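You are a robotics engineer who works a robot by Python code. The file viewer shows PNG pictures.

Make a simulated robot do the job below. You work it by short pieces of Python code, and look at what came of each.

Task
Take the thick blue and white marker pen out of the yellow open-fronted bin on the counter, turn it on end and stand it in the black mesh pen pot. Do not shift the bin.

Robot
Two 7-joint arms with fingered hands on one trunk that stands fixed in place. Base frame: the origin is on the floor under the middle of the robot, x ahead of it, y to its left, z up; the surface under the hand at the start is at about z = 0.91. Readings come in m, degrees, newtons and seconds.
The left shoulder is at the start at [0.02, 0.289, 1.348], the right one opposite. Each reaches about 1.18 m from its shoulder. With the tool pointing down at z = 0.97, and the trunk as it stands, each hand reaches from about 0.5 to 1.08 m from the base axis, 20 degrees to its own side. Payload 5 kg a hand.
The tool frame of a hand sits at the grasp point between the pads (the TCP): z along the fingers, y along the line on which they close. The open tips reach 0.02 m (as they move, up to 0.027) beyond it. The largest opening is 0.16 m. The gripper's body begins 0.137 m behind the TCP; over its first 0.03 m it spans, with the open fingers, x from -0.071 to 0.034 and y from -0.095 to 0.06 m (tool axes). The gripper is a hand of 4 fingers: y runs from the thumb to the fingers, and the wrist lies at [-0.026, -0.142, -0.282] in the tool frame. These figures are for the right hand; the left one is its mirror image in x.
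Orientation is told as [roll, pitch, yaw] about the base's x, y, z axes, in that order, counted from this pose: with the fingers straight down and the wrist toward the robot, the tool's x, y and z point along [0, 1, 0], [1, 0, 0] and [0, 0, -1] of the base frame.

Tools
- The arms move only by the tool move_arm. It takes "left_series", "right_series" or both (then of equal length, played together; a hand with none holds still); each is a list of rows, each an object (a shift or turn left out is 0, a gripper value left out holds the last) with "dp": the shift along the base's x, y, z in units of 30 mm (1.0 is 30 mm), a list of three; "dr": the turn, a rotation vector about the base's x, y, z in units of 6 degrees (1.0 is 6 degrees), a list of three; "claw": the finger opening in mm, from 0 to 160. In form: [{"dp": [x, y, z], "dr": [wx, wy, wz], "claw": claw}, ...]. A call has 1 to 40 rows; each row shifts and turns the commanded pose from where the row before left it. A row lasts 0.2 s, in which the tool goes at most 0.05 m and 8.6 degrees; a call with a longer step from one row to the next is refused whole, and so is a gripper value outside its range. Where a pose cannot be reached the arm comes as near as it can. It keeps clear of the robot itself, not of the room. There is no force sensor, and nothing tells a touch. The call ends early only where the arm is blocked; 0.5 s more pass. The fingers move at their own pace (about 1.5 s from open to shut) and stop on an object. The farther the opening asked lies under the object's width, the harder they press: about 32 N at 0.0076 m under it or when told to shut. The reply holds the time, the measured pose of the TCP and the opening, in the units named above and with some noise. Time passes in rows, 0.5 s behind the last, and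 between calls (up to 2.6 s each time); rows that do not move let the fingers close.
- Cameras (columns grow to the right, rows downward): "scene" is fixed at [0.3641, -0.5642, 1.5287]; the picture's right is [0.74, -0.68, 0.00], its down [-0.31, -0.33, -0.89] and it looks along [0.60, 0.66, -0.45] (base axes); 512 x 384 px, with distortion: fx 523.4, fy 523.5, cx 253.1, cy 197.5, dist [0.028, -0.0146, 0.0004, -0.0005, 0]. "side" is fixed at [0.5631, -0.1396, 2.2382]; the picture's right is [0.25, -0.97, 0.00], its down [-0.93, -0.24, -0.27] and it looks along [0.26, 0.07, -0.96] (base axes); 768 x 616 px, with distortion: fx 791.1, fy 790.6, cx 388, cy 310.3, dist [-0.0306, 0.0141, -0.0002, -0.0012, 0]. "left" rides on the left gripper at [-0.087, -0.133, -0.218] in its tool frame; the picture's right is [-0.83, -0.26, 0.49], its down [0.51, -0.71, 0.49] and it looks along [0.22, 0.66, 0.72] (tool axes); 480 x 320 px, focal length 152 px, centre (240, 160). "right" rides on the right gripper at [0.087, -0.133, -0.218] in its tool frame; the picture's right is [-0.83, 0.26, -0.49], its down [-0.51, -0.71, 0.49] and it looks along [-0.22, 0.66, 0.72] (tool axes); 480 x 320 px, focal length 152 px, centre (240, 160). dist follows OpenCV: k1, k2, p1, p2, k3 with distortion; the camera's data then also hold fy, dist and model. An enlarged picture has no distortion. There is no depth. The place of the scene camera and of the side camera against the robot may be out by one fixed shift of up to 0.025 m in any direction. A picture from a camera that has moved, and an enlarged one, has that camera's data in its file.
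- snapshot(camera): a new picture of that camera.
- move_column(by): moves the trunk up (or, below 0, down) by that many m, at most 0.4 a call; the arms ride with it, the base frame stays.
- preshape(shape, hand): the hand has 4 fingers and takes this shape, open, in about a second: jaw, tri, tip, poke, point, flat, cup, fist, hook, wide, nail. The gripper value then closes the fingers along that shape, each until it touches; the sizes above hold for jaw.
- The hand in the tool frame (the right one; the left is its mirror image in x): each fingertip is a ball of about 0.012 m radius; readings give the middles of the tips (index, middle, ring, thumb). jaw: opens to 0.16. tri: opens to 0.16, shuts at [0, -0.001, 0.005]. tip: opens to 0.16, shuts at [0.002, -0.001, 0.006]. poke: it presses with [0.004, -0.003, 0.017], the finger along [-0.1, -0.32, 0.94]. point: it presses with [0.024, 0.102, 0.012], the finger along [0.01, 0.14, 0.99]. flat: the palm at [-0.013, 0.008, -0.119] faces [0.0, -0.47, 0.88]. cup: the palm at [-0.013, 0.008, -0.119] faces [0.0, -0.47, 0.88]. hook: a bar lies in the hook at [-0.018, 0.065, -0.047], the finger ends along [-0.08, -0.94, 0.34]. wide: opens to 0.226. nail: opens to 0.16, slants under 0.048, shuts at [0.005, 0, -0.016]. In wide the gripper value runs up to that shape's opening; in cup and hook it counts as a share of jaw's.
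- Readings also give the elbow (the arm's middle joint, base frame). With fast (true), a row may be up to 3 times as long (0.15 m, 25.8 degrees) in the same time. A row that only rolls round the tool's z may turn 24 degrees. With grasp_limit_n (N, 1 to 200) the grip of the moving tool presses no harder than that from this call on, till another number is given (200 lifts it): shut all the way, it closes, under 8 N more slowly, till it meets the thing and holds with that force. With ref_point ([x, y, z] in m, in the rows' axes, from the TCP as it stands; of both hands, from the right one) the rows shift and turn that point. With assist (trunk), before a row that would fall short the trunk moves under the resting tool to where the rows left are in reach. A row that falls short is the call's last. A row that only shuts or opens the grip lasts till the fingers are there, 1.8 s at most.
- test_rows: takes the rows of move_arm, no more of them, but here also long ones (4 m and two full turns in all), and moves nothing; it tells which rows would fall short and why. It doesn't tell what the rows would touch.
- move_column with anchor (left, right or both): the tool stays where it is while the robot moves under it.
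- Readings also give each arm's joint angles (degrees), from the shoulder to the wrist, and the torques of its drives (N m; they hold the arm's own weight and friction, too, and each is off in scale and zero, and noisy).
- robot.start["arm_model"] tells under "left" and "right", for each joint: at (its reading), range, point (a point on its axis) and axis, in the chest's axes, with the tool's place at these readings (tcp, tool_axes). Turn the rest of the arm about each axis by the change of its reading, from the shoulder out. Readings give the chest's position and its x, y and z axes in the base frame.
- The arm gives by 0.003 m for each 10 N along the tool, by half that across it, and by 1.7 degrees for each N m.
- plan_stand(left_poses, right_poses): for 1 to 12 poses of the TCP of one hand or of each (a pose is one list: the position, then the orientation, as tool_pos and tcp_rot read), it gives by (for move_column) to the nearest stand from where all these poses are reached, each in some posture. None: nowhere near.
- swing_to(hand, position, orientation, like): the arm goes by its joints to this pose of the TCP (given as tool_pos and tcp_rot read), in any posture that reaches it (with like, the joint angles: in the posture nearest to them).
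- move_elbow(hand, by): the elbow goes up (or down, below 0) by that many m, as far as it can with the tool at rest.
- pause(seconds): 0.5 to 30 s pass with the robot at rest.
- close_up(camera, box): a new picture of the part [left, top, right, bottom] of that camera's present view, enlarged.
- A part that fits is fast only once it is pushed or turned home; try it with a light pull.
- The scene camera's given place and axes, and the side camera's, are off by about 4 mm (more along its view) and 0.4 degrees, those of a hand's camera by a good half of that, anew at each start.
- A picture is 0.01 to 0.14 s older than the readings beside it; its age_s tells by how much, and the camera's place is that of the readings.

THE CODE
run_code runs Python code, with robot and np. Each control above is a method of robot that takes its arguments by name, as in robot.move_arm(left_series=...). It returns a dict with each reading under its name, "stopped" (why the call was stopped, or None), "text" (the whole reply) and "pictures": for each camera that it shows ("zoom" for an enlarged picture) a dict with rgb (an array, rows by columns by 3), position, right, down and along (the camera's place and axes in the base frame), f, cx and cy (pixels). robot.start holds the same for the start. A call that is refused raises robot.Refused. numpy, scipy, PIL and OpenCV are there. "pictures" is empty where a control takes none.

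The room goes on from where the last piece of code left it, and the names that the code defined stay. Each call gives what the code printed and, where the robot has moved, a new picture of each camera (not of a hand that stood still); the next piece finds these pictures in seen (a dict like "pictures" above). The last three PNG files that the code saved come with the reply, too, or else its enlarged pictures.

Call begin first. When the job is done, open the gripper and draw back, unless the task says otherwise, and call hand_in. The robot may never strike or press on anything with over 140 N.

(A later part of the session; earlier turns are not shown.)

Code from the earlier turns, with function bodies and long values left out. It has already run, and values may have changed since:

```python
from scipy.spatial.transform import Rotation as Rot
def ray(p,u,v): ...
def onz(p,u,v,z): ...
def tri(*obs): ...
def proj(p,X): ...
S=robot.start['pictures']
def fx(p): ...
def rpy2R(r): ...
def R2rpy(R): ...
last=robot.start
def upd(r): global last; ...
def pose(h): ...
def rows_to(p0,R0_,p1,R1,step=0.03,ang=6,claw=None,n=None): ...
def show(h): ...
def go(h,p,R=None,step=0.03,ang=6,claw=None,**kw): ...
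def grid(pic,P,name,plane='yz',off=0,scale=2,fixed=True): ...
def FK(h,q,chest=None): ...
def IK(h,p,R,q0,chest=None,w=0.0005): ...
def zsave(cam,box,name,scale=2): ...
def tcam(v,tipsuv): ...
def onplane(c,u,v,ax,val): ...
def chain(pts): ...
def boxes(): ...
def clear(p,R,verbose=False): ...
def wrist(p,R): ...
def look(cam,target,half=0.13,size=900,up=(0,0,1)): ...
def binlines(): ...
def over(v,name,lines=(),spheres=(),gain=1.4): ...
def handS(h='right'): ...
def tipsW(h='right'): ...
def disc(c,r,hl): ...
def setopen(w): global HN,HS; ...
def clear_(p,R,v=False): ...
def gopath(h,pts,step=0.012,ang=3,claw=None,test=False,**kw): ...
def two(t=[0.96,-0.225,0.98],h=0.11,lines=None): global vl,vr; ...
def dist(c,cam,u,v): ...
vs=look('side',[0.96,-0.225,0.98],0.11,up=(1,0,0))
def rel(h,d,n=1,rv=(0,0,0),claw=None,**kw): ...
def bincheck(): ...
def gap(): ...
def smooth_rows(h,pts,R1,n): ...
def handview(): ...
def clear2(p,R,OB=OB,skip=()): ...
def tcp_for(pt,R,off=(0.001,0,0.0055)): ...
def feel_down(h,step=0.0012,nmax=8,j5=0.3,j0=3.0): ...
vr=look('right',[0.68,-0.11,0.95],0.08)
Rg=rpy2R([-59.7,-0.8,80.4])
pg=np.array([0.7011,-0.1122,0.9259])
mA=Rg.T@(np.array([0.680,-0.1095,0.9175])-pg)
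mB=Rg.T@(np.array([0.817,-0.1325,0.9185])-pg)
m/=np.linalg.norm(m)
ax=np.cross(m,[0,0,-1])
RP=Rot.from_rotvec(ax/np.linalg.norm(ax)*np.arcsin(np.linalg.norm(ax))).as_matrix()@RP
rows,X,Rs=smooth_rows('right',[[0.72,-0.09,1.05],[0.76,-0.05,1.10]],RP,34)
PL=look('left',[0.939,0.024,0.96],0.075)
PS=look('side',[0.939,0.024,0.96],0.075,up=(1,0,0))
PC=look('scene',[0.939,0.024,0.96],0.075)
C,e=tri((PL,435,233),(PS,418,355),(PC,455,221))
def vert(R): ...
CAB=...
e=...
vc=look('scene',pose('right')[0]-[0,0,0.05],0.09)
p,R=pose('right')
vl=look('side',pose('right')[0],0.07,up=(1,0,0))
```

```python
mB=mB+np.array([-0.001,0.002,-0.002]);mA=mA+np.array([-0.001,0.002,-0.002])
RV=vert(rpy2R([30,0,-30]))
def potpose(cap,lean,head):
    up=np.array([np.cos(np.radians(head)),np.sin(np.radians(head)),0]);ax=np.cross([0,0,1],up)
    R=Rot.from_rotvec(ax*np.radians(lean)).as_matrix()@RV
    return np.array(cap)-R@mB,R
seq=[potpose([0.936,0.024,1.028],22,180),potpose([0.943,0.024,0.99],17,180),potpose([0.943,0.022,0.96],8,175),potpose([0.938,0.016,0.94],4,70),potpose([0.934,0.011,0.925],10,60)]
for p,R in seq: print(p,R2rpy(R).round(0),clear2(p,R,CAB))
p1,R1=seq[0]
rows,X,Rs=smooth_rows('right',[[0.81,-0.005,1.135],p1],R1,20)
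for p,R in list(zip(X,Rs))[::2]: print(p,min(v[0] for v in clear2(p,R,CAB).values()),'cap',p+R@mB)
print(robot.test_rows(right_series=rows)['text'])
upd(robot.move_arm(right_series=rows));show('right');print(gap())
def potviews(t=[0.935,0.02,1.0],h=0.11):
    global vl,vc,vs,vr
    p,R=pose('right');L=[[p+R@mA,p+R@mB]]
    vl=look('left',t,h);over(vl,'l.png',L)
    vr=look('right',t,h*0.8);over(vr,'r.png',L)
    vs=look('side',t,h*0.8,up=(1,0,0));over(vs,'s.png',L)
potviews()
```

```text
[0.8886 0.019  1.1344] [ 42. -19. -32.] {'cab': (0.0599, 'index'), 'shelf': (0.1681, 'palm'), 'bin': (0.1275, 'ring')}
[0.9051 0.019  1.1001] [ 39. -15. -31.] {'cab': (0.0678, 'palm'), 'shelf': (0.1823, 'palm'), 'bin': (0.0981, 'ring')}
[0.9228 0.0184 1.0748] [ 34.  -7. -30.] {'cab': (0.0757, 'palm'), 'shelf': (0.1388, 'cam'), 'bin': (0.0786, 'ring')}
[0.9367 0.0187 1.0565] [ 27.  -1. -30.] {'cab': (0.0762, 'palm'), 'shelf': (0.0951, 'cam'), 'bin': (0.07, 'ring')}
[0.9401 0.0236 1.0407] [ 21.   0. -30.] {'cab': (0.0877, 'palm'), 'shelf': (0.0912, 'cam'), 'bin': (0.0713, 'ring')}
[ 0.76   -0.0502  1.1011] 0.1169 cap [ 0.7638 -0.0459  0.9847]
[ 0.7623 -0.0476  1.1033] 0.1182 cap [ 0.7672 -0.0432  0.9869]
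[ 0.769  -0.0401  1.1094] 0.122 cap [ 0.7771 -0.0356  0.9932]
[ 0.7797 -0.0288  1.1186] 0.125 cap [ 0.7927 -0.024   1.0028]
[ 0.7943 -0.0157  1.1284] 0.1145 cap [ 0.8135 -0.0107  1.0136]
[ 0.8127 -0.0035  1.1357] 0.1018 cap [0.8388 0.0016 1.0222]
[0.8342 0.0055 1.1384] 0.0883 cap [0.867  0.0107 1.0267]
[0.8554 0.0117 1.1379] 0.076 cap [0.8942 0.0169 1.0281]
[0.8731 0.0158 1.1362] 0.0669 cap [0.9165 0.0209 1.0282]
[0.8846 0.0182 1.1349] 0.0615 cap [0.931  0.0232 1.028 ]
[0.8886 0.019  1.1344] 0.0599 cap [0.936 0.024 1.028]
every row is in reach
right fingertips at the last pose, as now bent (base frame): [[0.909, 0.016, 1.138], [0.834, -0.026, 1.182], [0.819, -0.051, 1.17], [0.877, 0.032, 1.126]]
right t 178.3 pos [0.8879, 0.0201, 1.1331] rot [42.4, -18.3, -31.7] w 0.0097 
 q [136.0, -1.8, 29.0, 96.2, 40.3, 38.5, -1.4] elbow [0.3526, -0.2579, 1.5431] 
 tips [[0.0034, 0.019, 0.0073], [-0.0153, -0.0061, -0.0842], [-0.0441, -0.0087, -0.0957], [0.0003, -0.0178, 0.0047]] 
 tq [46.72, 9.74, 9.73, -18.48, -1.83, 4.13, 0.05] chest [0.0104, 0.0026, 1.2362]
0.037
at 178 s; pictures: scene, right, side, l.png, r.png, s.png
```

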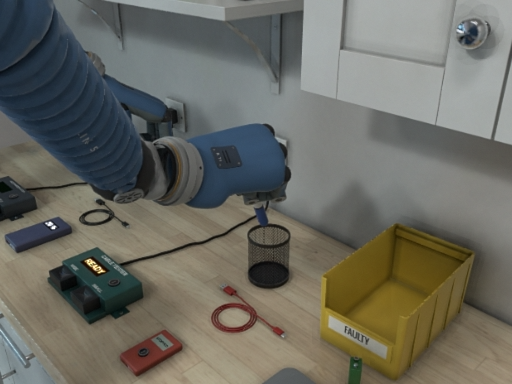

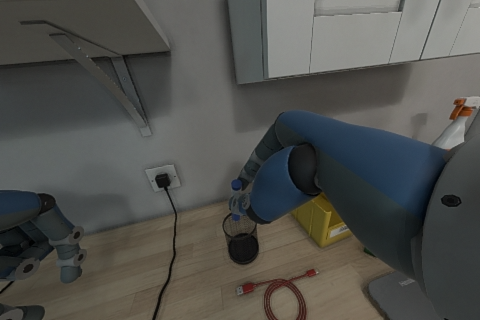

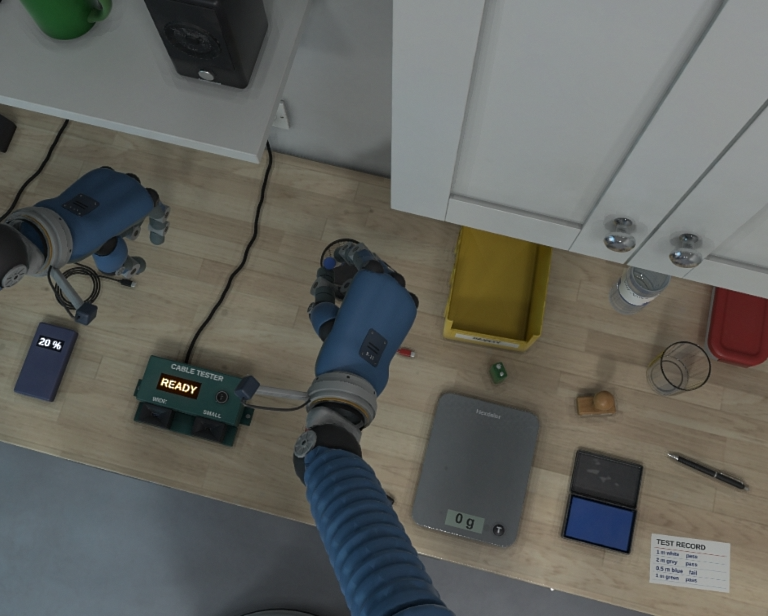

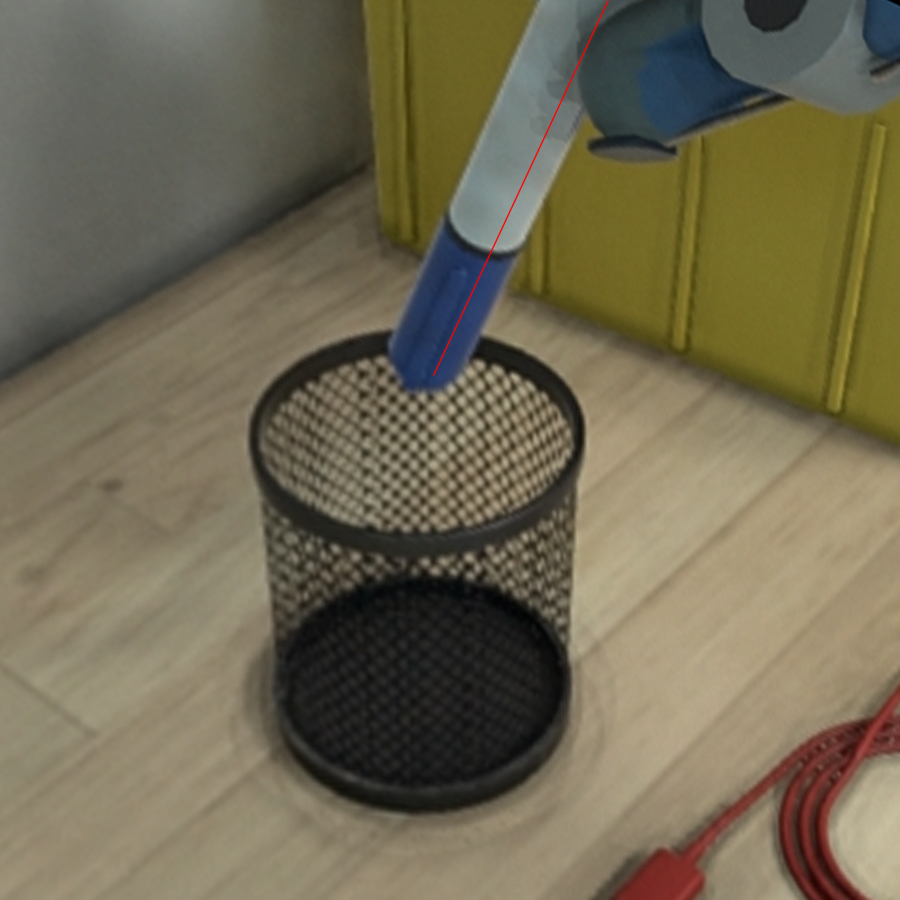

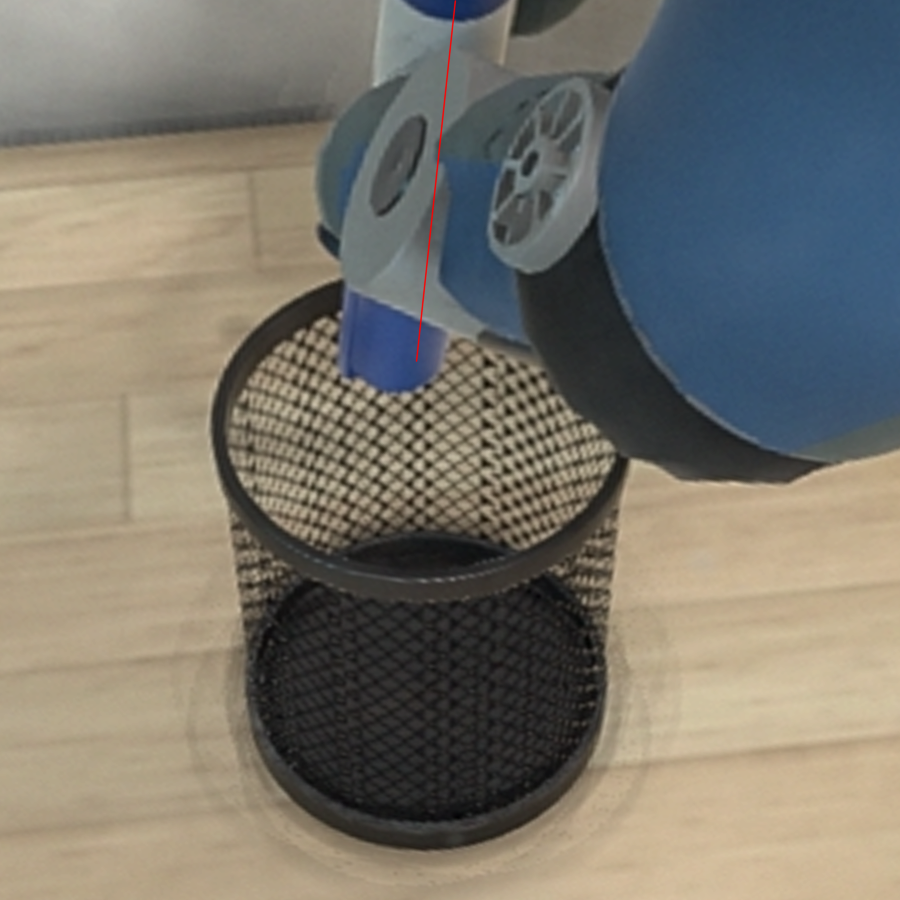

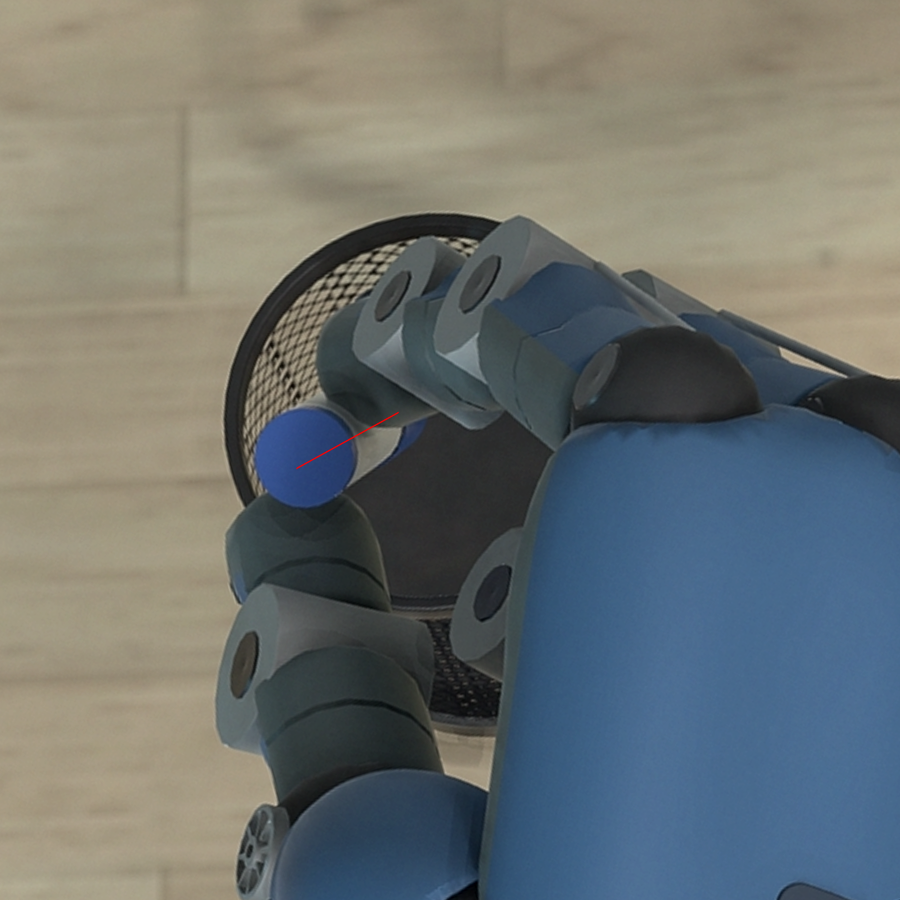

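```python
X,e=tri((vl,422,377),(vr,392,366));p,R=pose('right');print(X,e,p+R@mB)
mB=0.5*mB+0.5*(R.T@(X-p));print(mB)
seq=[potpose([0.943,0.024,0.99],17,180),potpose([0.943,0.022,0.96],8,175),potpose([0.938,0.017,0.942],3,70),potpose([0.935,0.012,0.929],9,60)]
gopath('right',seq,step=0.007,ang=1.5,test=True)
gopath('right',seq,step=0.007,ang=1.5);print(gap(),tipsW()[[0,3]])
potviews([0.94,0.024,0.985],0.1)
```

```text
[0.9335 0.031  1.0284] [0.0009, 0.0009] [0.9346 0.0263 1.0265]
[-0.0517 -0.0001  0.1034]
every row is in reach
right fingertips at the last pose, as now bent (base frame): [[0.961, 0.015, 1.04], [0.913, -0.016, 1.119], [0.894, -0.042, 1.118], [0.927, 0.032, 1.041]]
right t 184.8 pos [0.9402, 0.0183, 1.0455] rot [21.6, -0.1, -30.2] w 0.0097 
 q [121.6, -4.4, 33.7, 63.0, 107.6, 38.6, -78.7] elbow [0.4132, -0.2355, 1.4463] 
 tips [[0.0027, 0.0192, 0.0066], [-0.0159, -0.0061, -0.0843], [-0.0457, -0.0102, -0.0977], [0.0003, -0.0178, 0.0047]] 
 tq [54.71, 8.13, 10.78, -19.33, -1.8, -1.51, 0.09] chest [0.0113, 0.0019, 1.2378]
0.0371 [[0.9593 0.0129 1.0404]
 [0.9258 0.029  1.0412]]
at 185 s; pictures: scene, right, side, l.png, r.png, s.png
```

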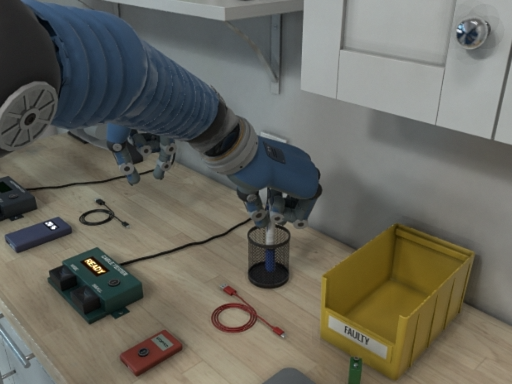

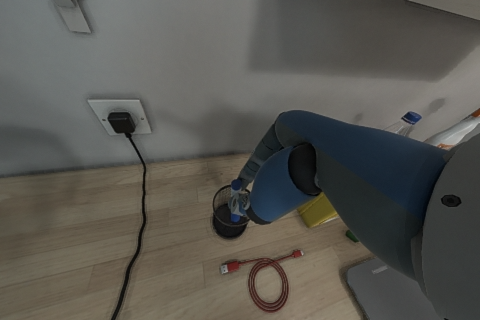

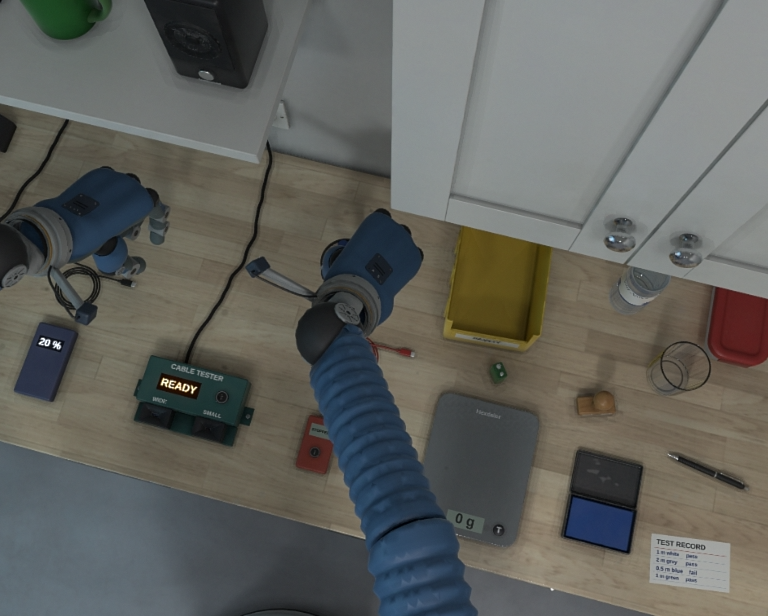

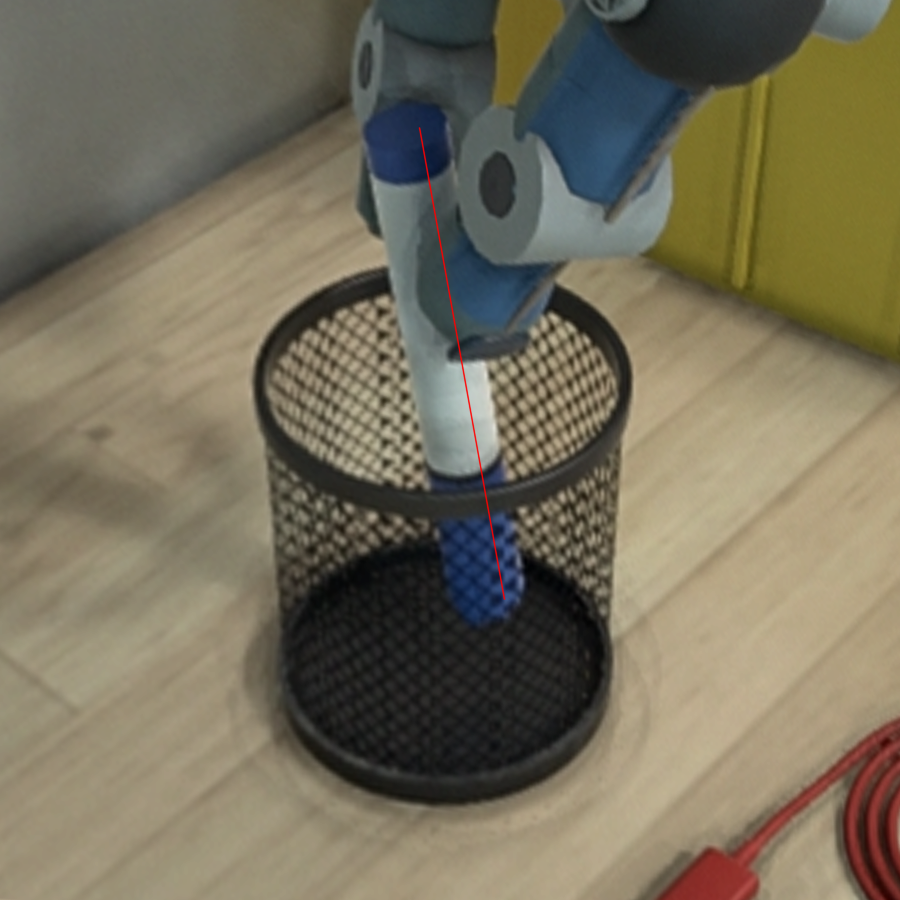

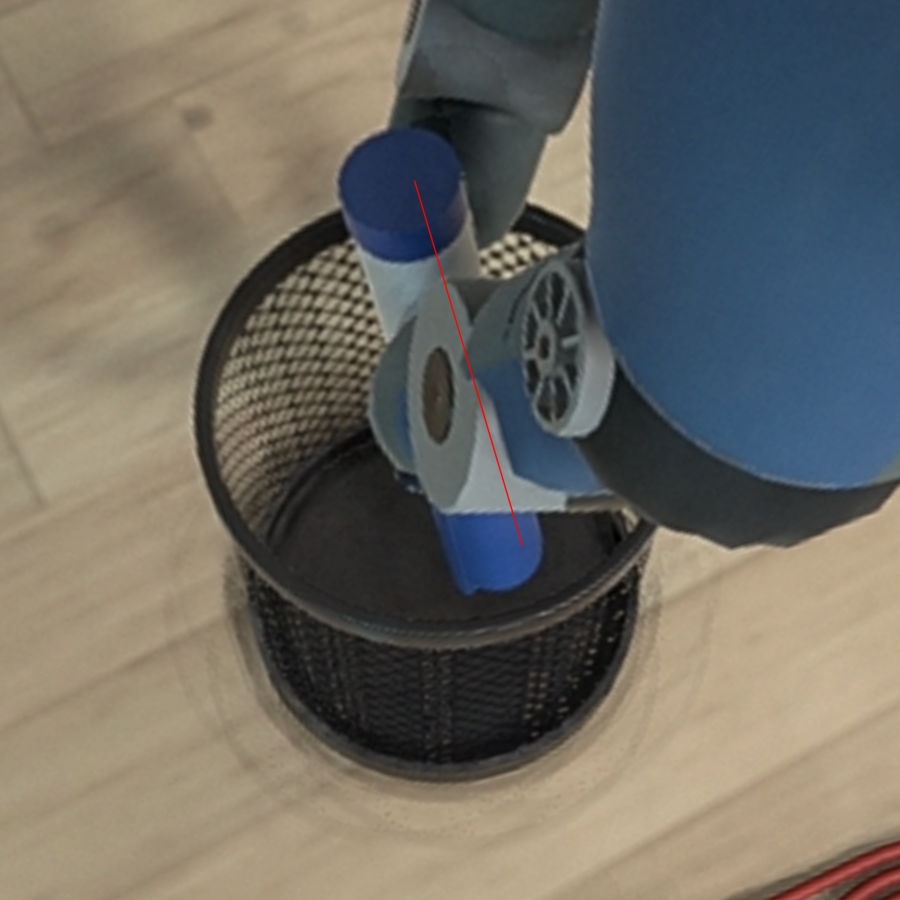

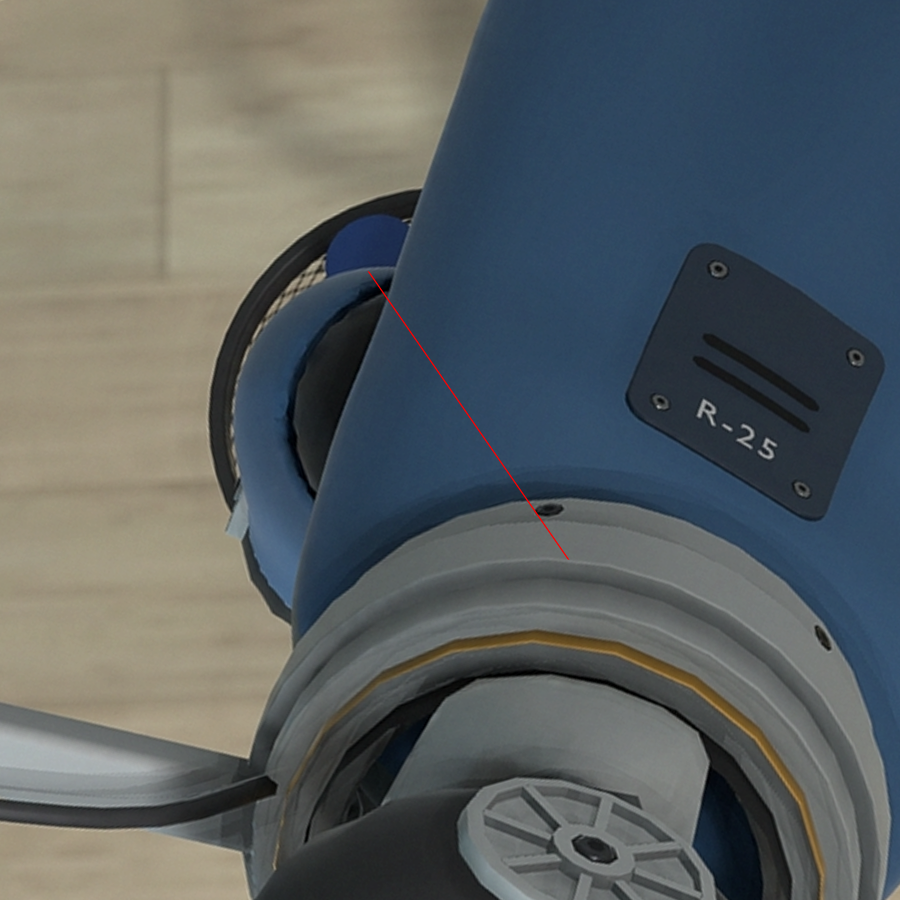

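```python
print(tri((vl,486,612),(vr,498,555)))
rel('right',[0,0,-0.010],4)
t0=np.array(last['right_joint torques'])
for i in range(7):
    rel('right',[0,0,-0.0015]);p,R=pose('right');print('  cap z',(p+R@mB)[2],'tips',tipsW()[[0,3],2],gap())
    t=np.array(last['right_joint torques'])
    if t[0]<t0[0]-2.5 or abs(t[4]-t0[4])>0.3: print('touch');break
potviews([0.94,0.024,0.98],0.09)
```

```text
(array([0.9363, 0.0148, 0.9293]), [0.0001, 0.0001])
[0.9428, 0.0211, 1.0353] [21.8, -0.1, -30.0] 0.0097 [54.41, 8.12, 10.96, -19.28, -1.75, -1.43, 0.19]
[0.9418, 0.0204, 1.033] [21.8, -0.1, -30.0] 0.0097 [54.73, 8.15, 11.13, -19.78, -1.79, -1.5, 0.2]
  cap z 0.917767250651799 tips [1.0279 1.0287] 0.0371
[0.9416, 0.0197, 1.0326] [21.8, -0.1, -30.0] 0.0097 [54.61, 7.97, 10.48, -19.81, -1.79, -1.48, 0.1]
  cap z 0.917367250651799 tips [1.0275 1.0283] 0.0371
[0.9416, 0.0198, 1.0298] [21.6, 0.0, -30.1] 0.0097 [55.17, 8.82, 10.92, -19.54, -1.72, -1.44, 0.06]
  cap z 0.9146016701220409 tips [1.0247 1.0255] 0.0371
[0.9404, 0.0214, 1.0289] [21.6, 0.0, -30.1] 0.0097 [54.51, 8.17, 10.34, -19.49, -1.83, -1.4, 0.09]
  cap z 0.9137016701220407 tips [1.0238 1.0246] 0.0371
[0.9413, 0.0205, 1.0279] [21.6, 0.0, -30.1] 0.0097 [54.76, 9.09, 10.58, -20.44, -1.57, -1.43, 0.12]
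  cap z 0.9127016701220408 tips [1.0228 1.0236] 0.0371
[0.9421, 0.0206, 1.0266] [21.6, 0.0, -30.1] 0.0097 [54.0, 8.55, 10.62, -20.14, -1.68, -1.4, -0.05]
  cap z 0.9114016701220408 tips [1.0215 1.0223] 0.0371
[0.9422, 0.0208, 1.0264] [21.7, -0.2, -30.1] 0.0097 [52.07, 7.73, 9.51, -18.88, -1.63, -1.12, -0.01]
  cap z 0.9111845658968927 tips [1.0213 1.0221] 0.0371
at 190 s; pictures: scene, right, side, l.png, r.png, s.png
```

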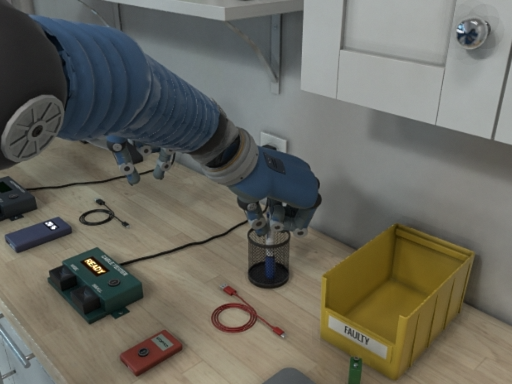

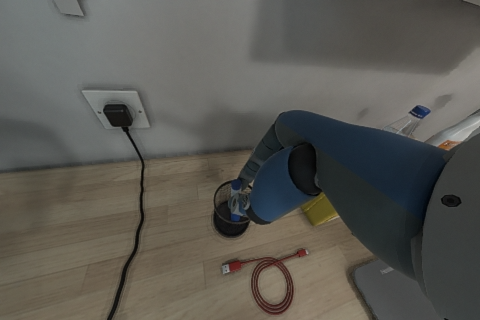

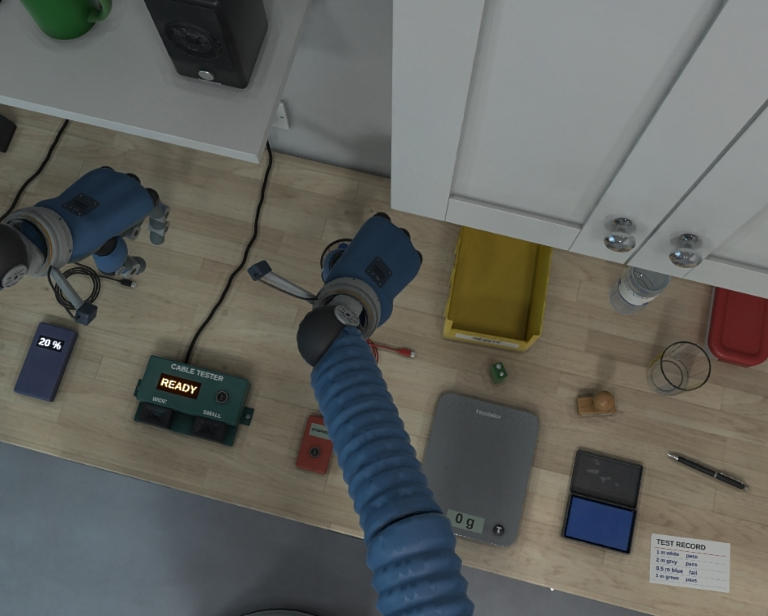

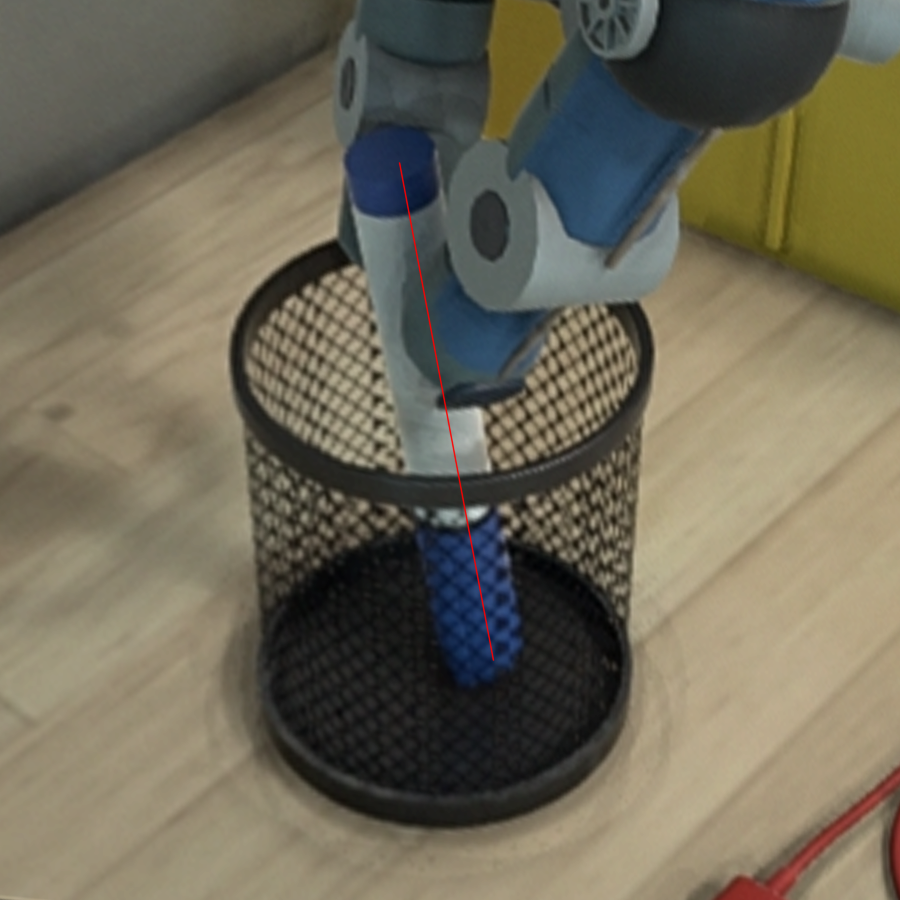

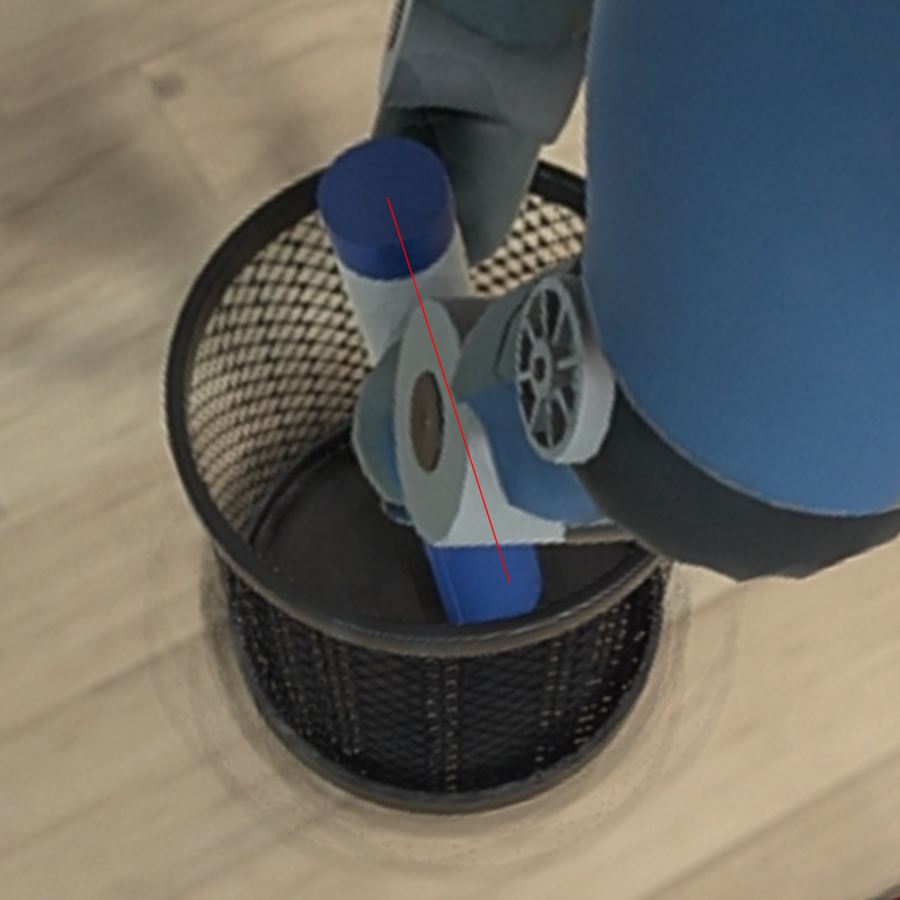

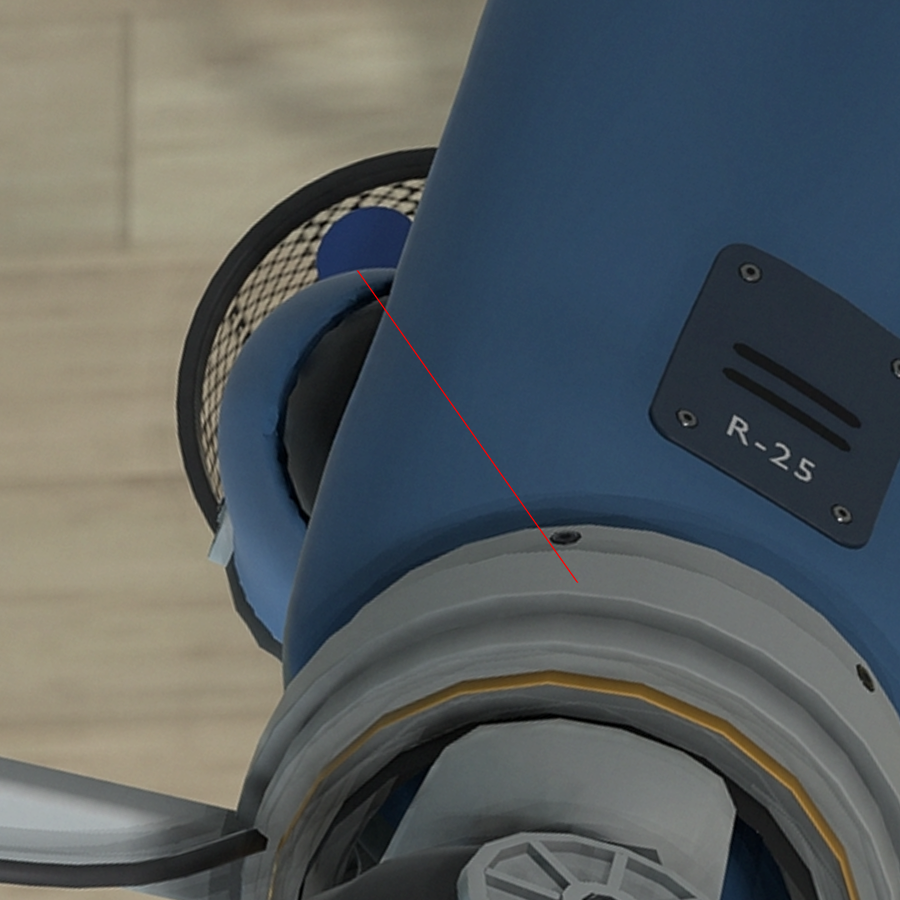

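```python
rel('right',[0,0,0.0025])
rel('right',[0,0,0],claw=25)
upd(robot.pause(seconds=2));print(gap(),tipsW()[[0,3]])
potviews([0.94,0.024,0.98],0.09)
```

```text
[0.9418, 0.021, 1.027] [21.7, -0.1, -30.1] 0.0087 [55.78, 9.16, 11.11, -19.7, -1.63, -1.32, 0.1]
[0.9405, 0.0215, 1.0274] [21.8, -0.1, -30.0] 0.0255 [54.61, 8.76, 10.6, -19.23, -1.62, -1.3, -0.02]
0.0502 [[0.9647 0.014  1.0215]
 [0.9196 0.0361 1.0225]]
at 194 s; pictures: scene, right, side, l.png, r.png, s.png
```

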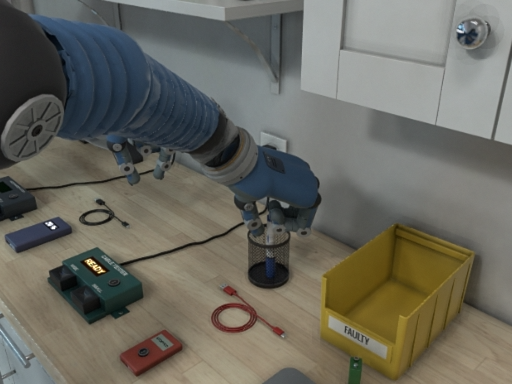

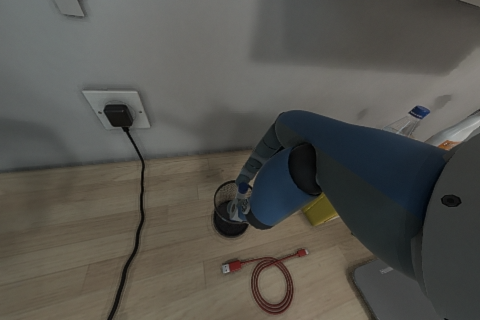

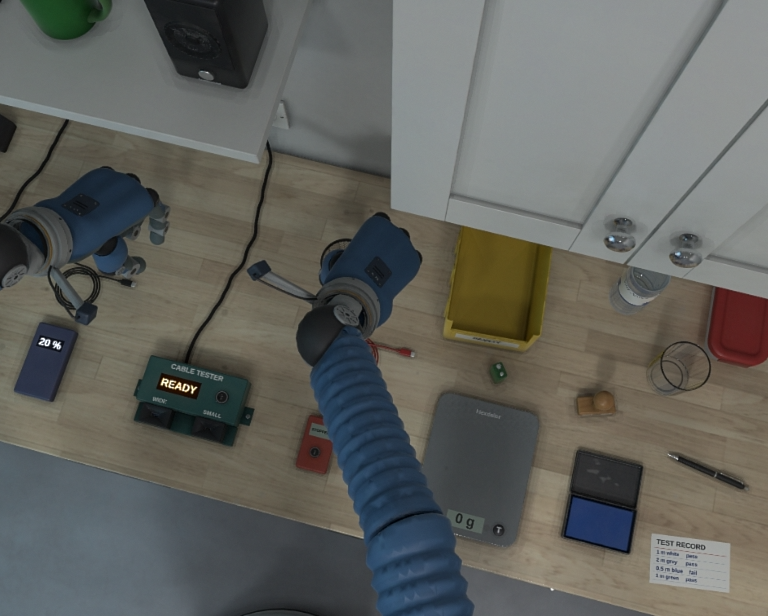

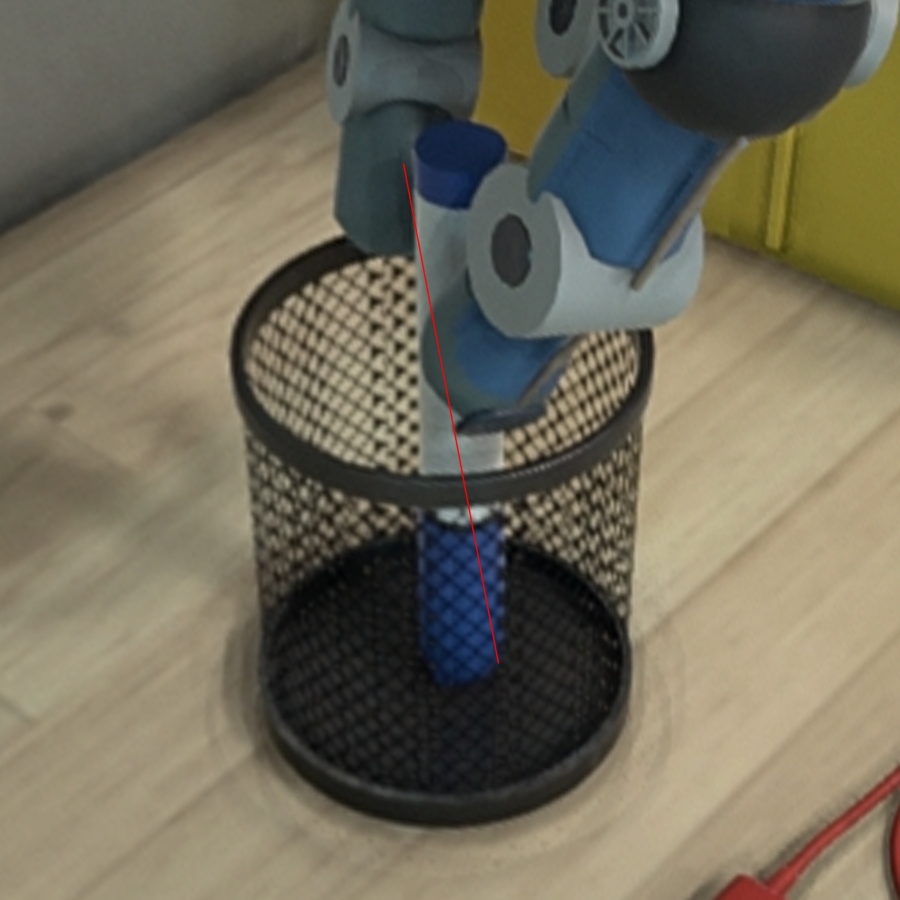

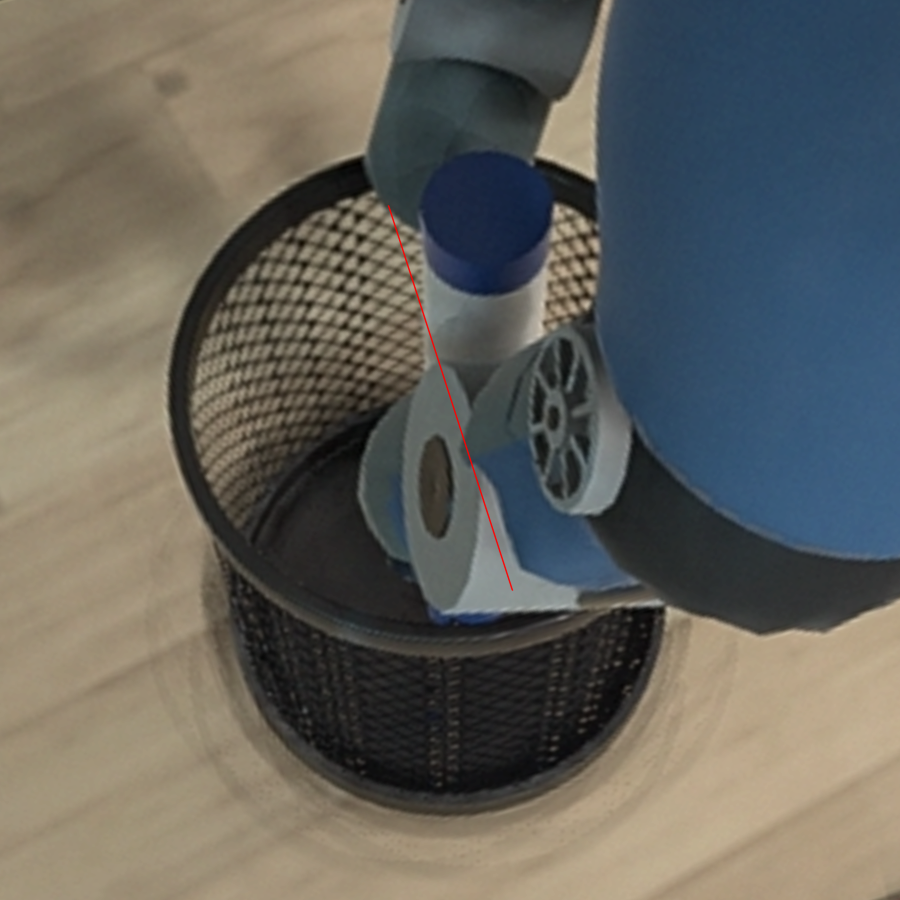

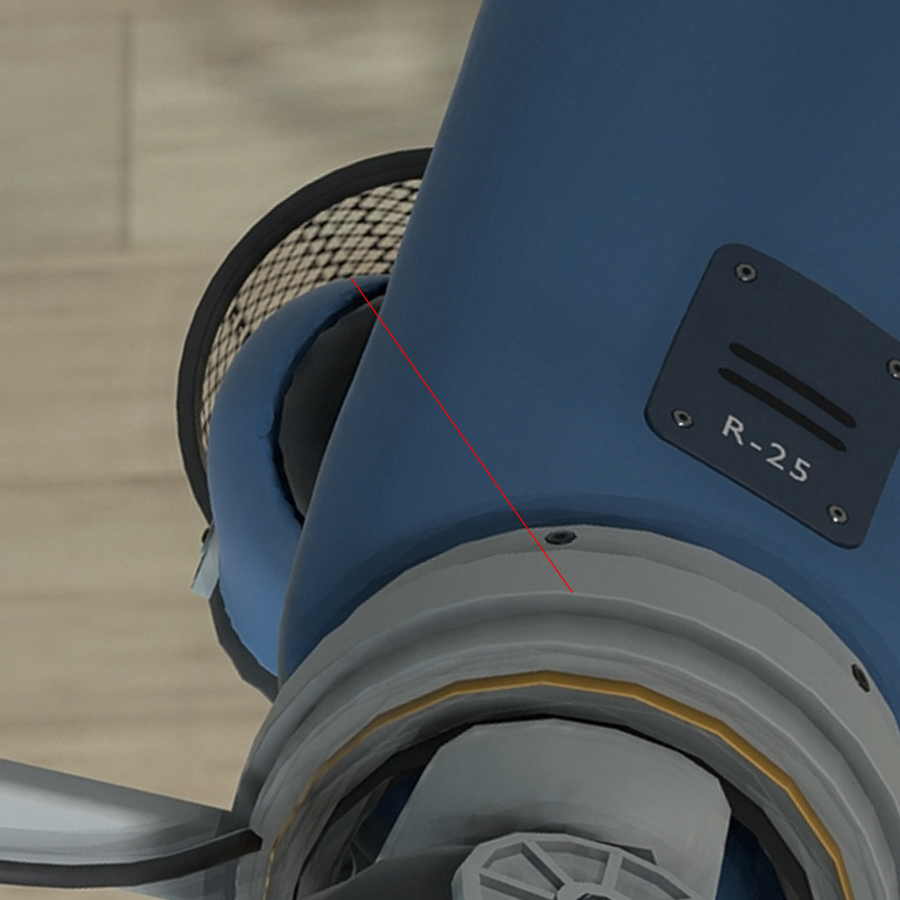

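```python
setopen(0.045)
p,R=pose('right');print(clear2(p+[0,0,0.06],R,CAB),clear2(p+[-0.06,0,0.075],R,CAB))
rel('right',[0,0,0.007],2)
rel('right',[0,0,0],claw=45)
rel('right',[0,0,0.052],7)
p,R=pose('right')
gopath('right',[(p+[-0.07,-0.005,0.018],R),(np.array([0.74,-0.12,1.17]),rpy2R([10,0,-10])),(np.array([0.72,-0.28,1.22]),rpy2R([0,0,0]))],step=0.025,ang=4)
upd(robot.preshape(shape='jaw',hand='right'))
upd(robot.pause(seconds=3));show('right')
vl=look('left',[0.94,0.024,0.98],0.09);over(vl,'l.png')
vs=look('side',[0.939,0.024,0.96],0.075,up=(1,0,0));over(vs,'s.png')
vc=look('scene',[0.94,0.024,0.98],0.09);over(vc,'c.png')
bincheck()
```

```text
{'cab': (0.0473, 'palm'), 'shelf': (0.0596, 'cam'), 'bin': (0.1013, 'ring')} {'cab': (0.0472, 'palm'), 'shelf': (0.1088, 'cam'), 'bin': (0.1137, 'ring')}
[0.9415, 0.0206, 1.0353] [21.6, -0.1, -30.1] 0.0255 [53.44, 9.17, 11.18, -19.91, -1.56, -1.27, 0.04]
[0.941, 0.0201, 1.0351] [21.8, -0.1, -30.1] 0.042 [53.4, 9.03, 10.29, -20.26, -1.54, -1.18, -0.01]
[0.9408, 0.0217, 1.0867] [21.7, -0.1, -30.2] 0.0421 [53.75, 9.12, 11.39, -19.99, -1.64, -1.65, 0.04]
right t 202.5 pos [0.7216, -0.2818, 1.2196] rot [-0.2, 0.0, 0.1] w 0.042 
 q [152.8, 34.7, 36.0, 99.6, 108.8, 50.3, -132.2] elbow [0.2176, -0.5288, 1.5606] 
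 tips [[0.0007, 0.035, 0.0067], [-0.0149, -0.006, -0.0743], [-0.045, -0.0113, -0.087], [0.0002, -0.036, 0.0046]] 
 tq [37.08, -10.48, 20.51, -17.34, -1.28, -2.36, 0.16] chest [0.0096, 0.0014, 1.2372]
right t 206.5 pos [0.7193, -0.2817, 1.2203] rot [-0.1, 0.0, 0.1] w 0.1512 
 q [152.9, 34.8, 36.0, 99.7, 108.8, 50.4, -132.2] elbow [0.2189, -0.5276, 1.5608] 
 tips [[0.011, 0.0908, 0.0046], [-0.0185, 0.0914, 0.0069], [-0.0489, 0.0934, 0.0007], [-0.0003, -0.0924, 0.0033]] 
 tq [38.29, -9.38, 20.09, -16.93, -1.4, -2.6, 0.19] chest [0.0096, 0.0014, 1.2372]
bin shift mm (right,toward robot) [(0.0, 0.0, 0.98), (0.0, 0.0, 0.94)]
at 210 s; pictures: scene, right, side, l.png, s.png, c.png
```

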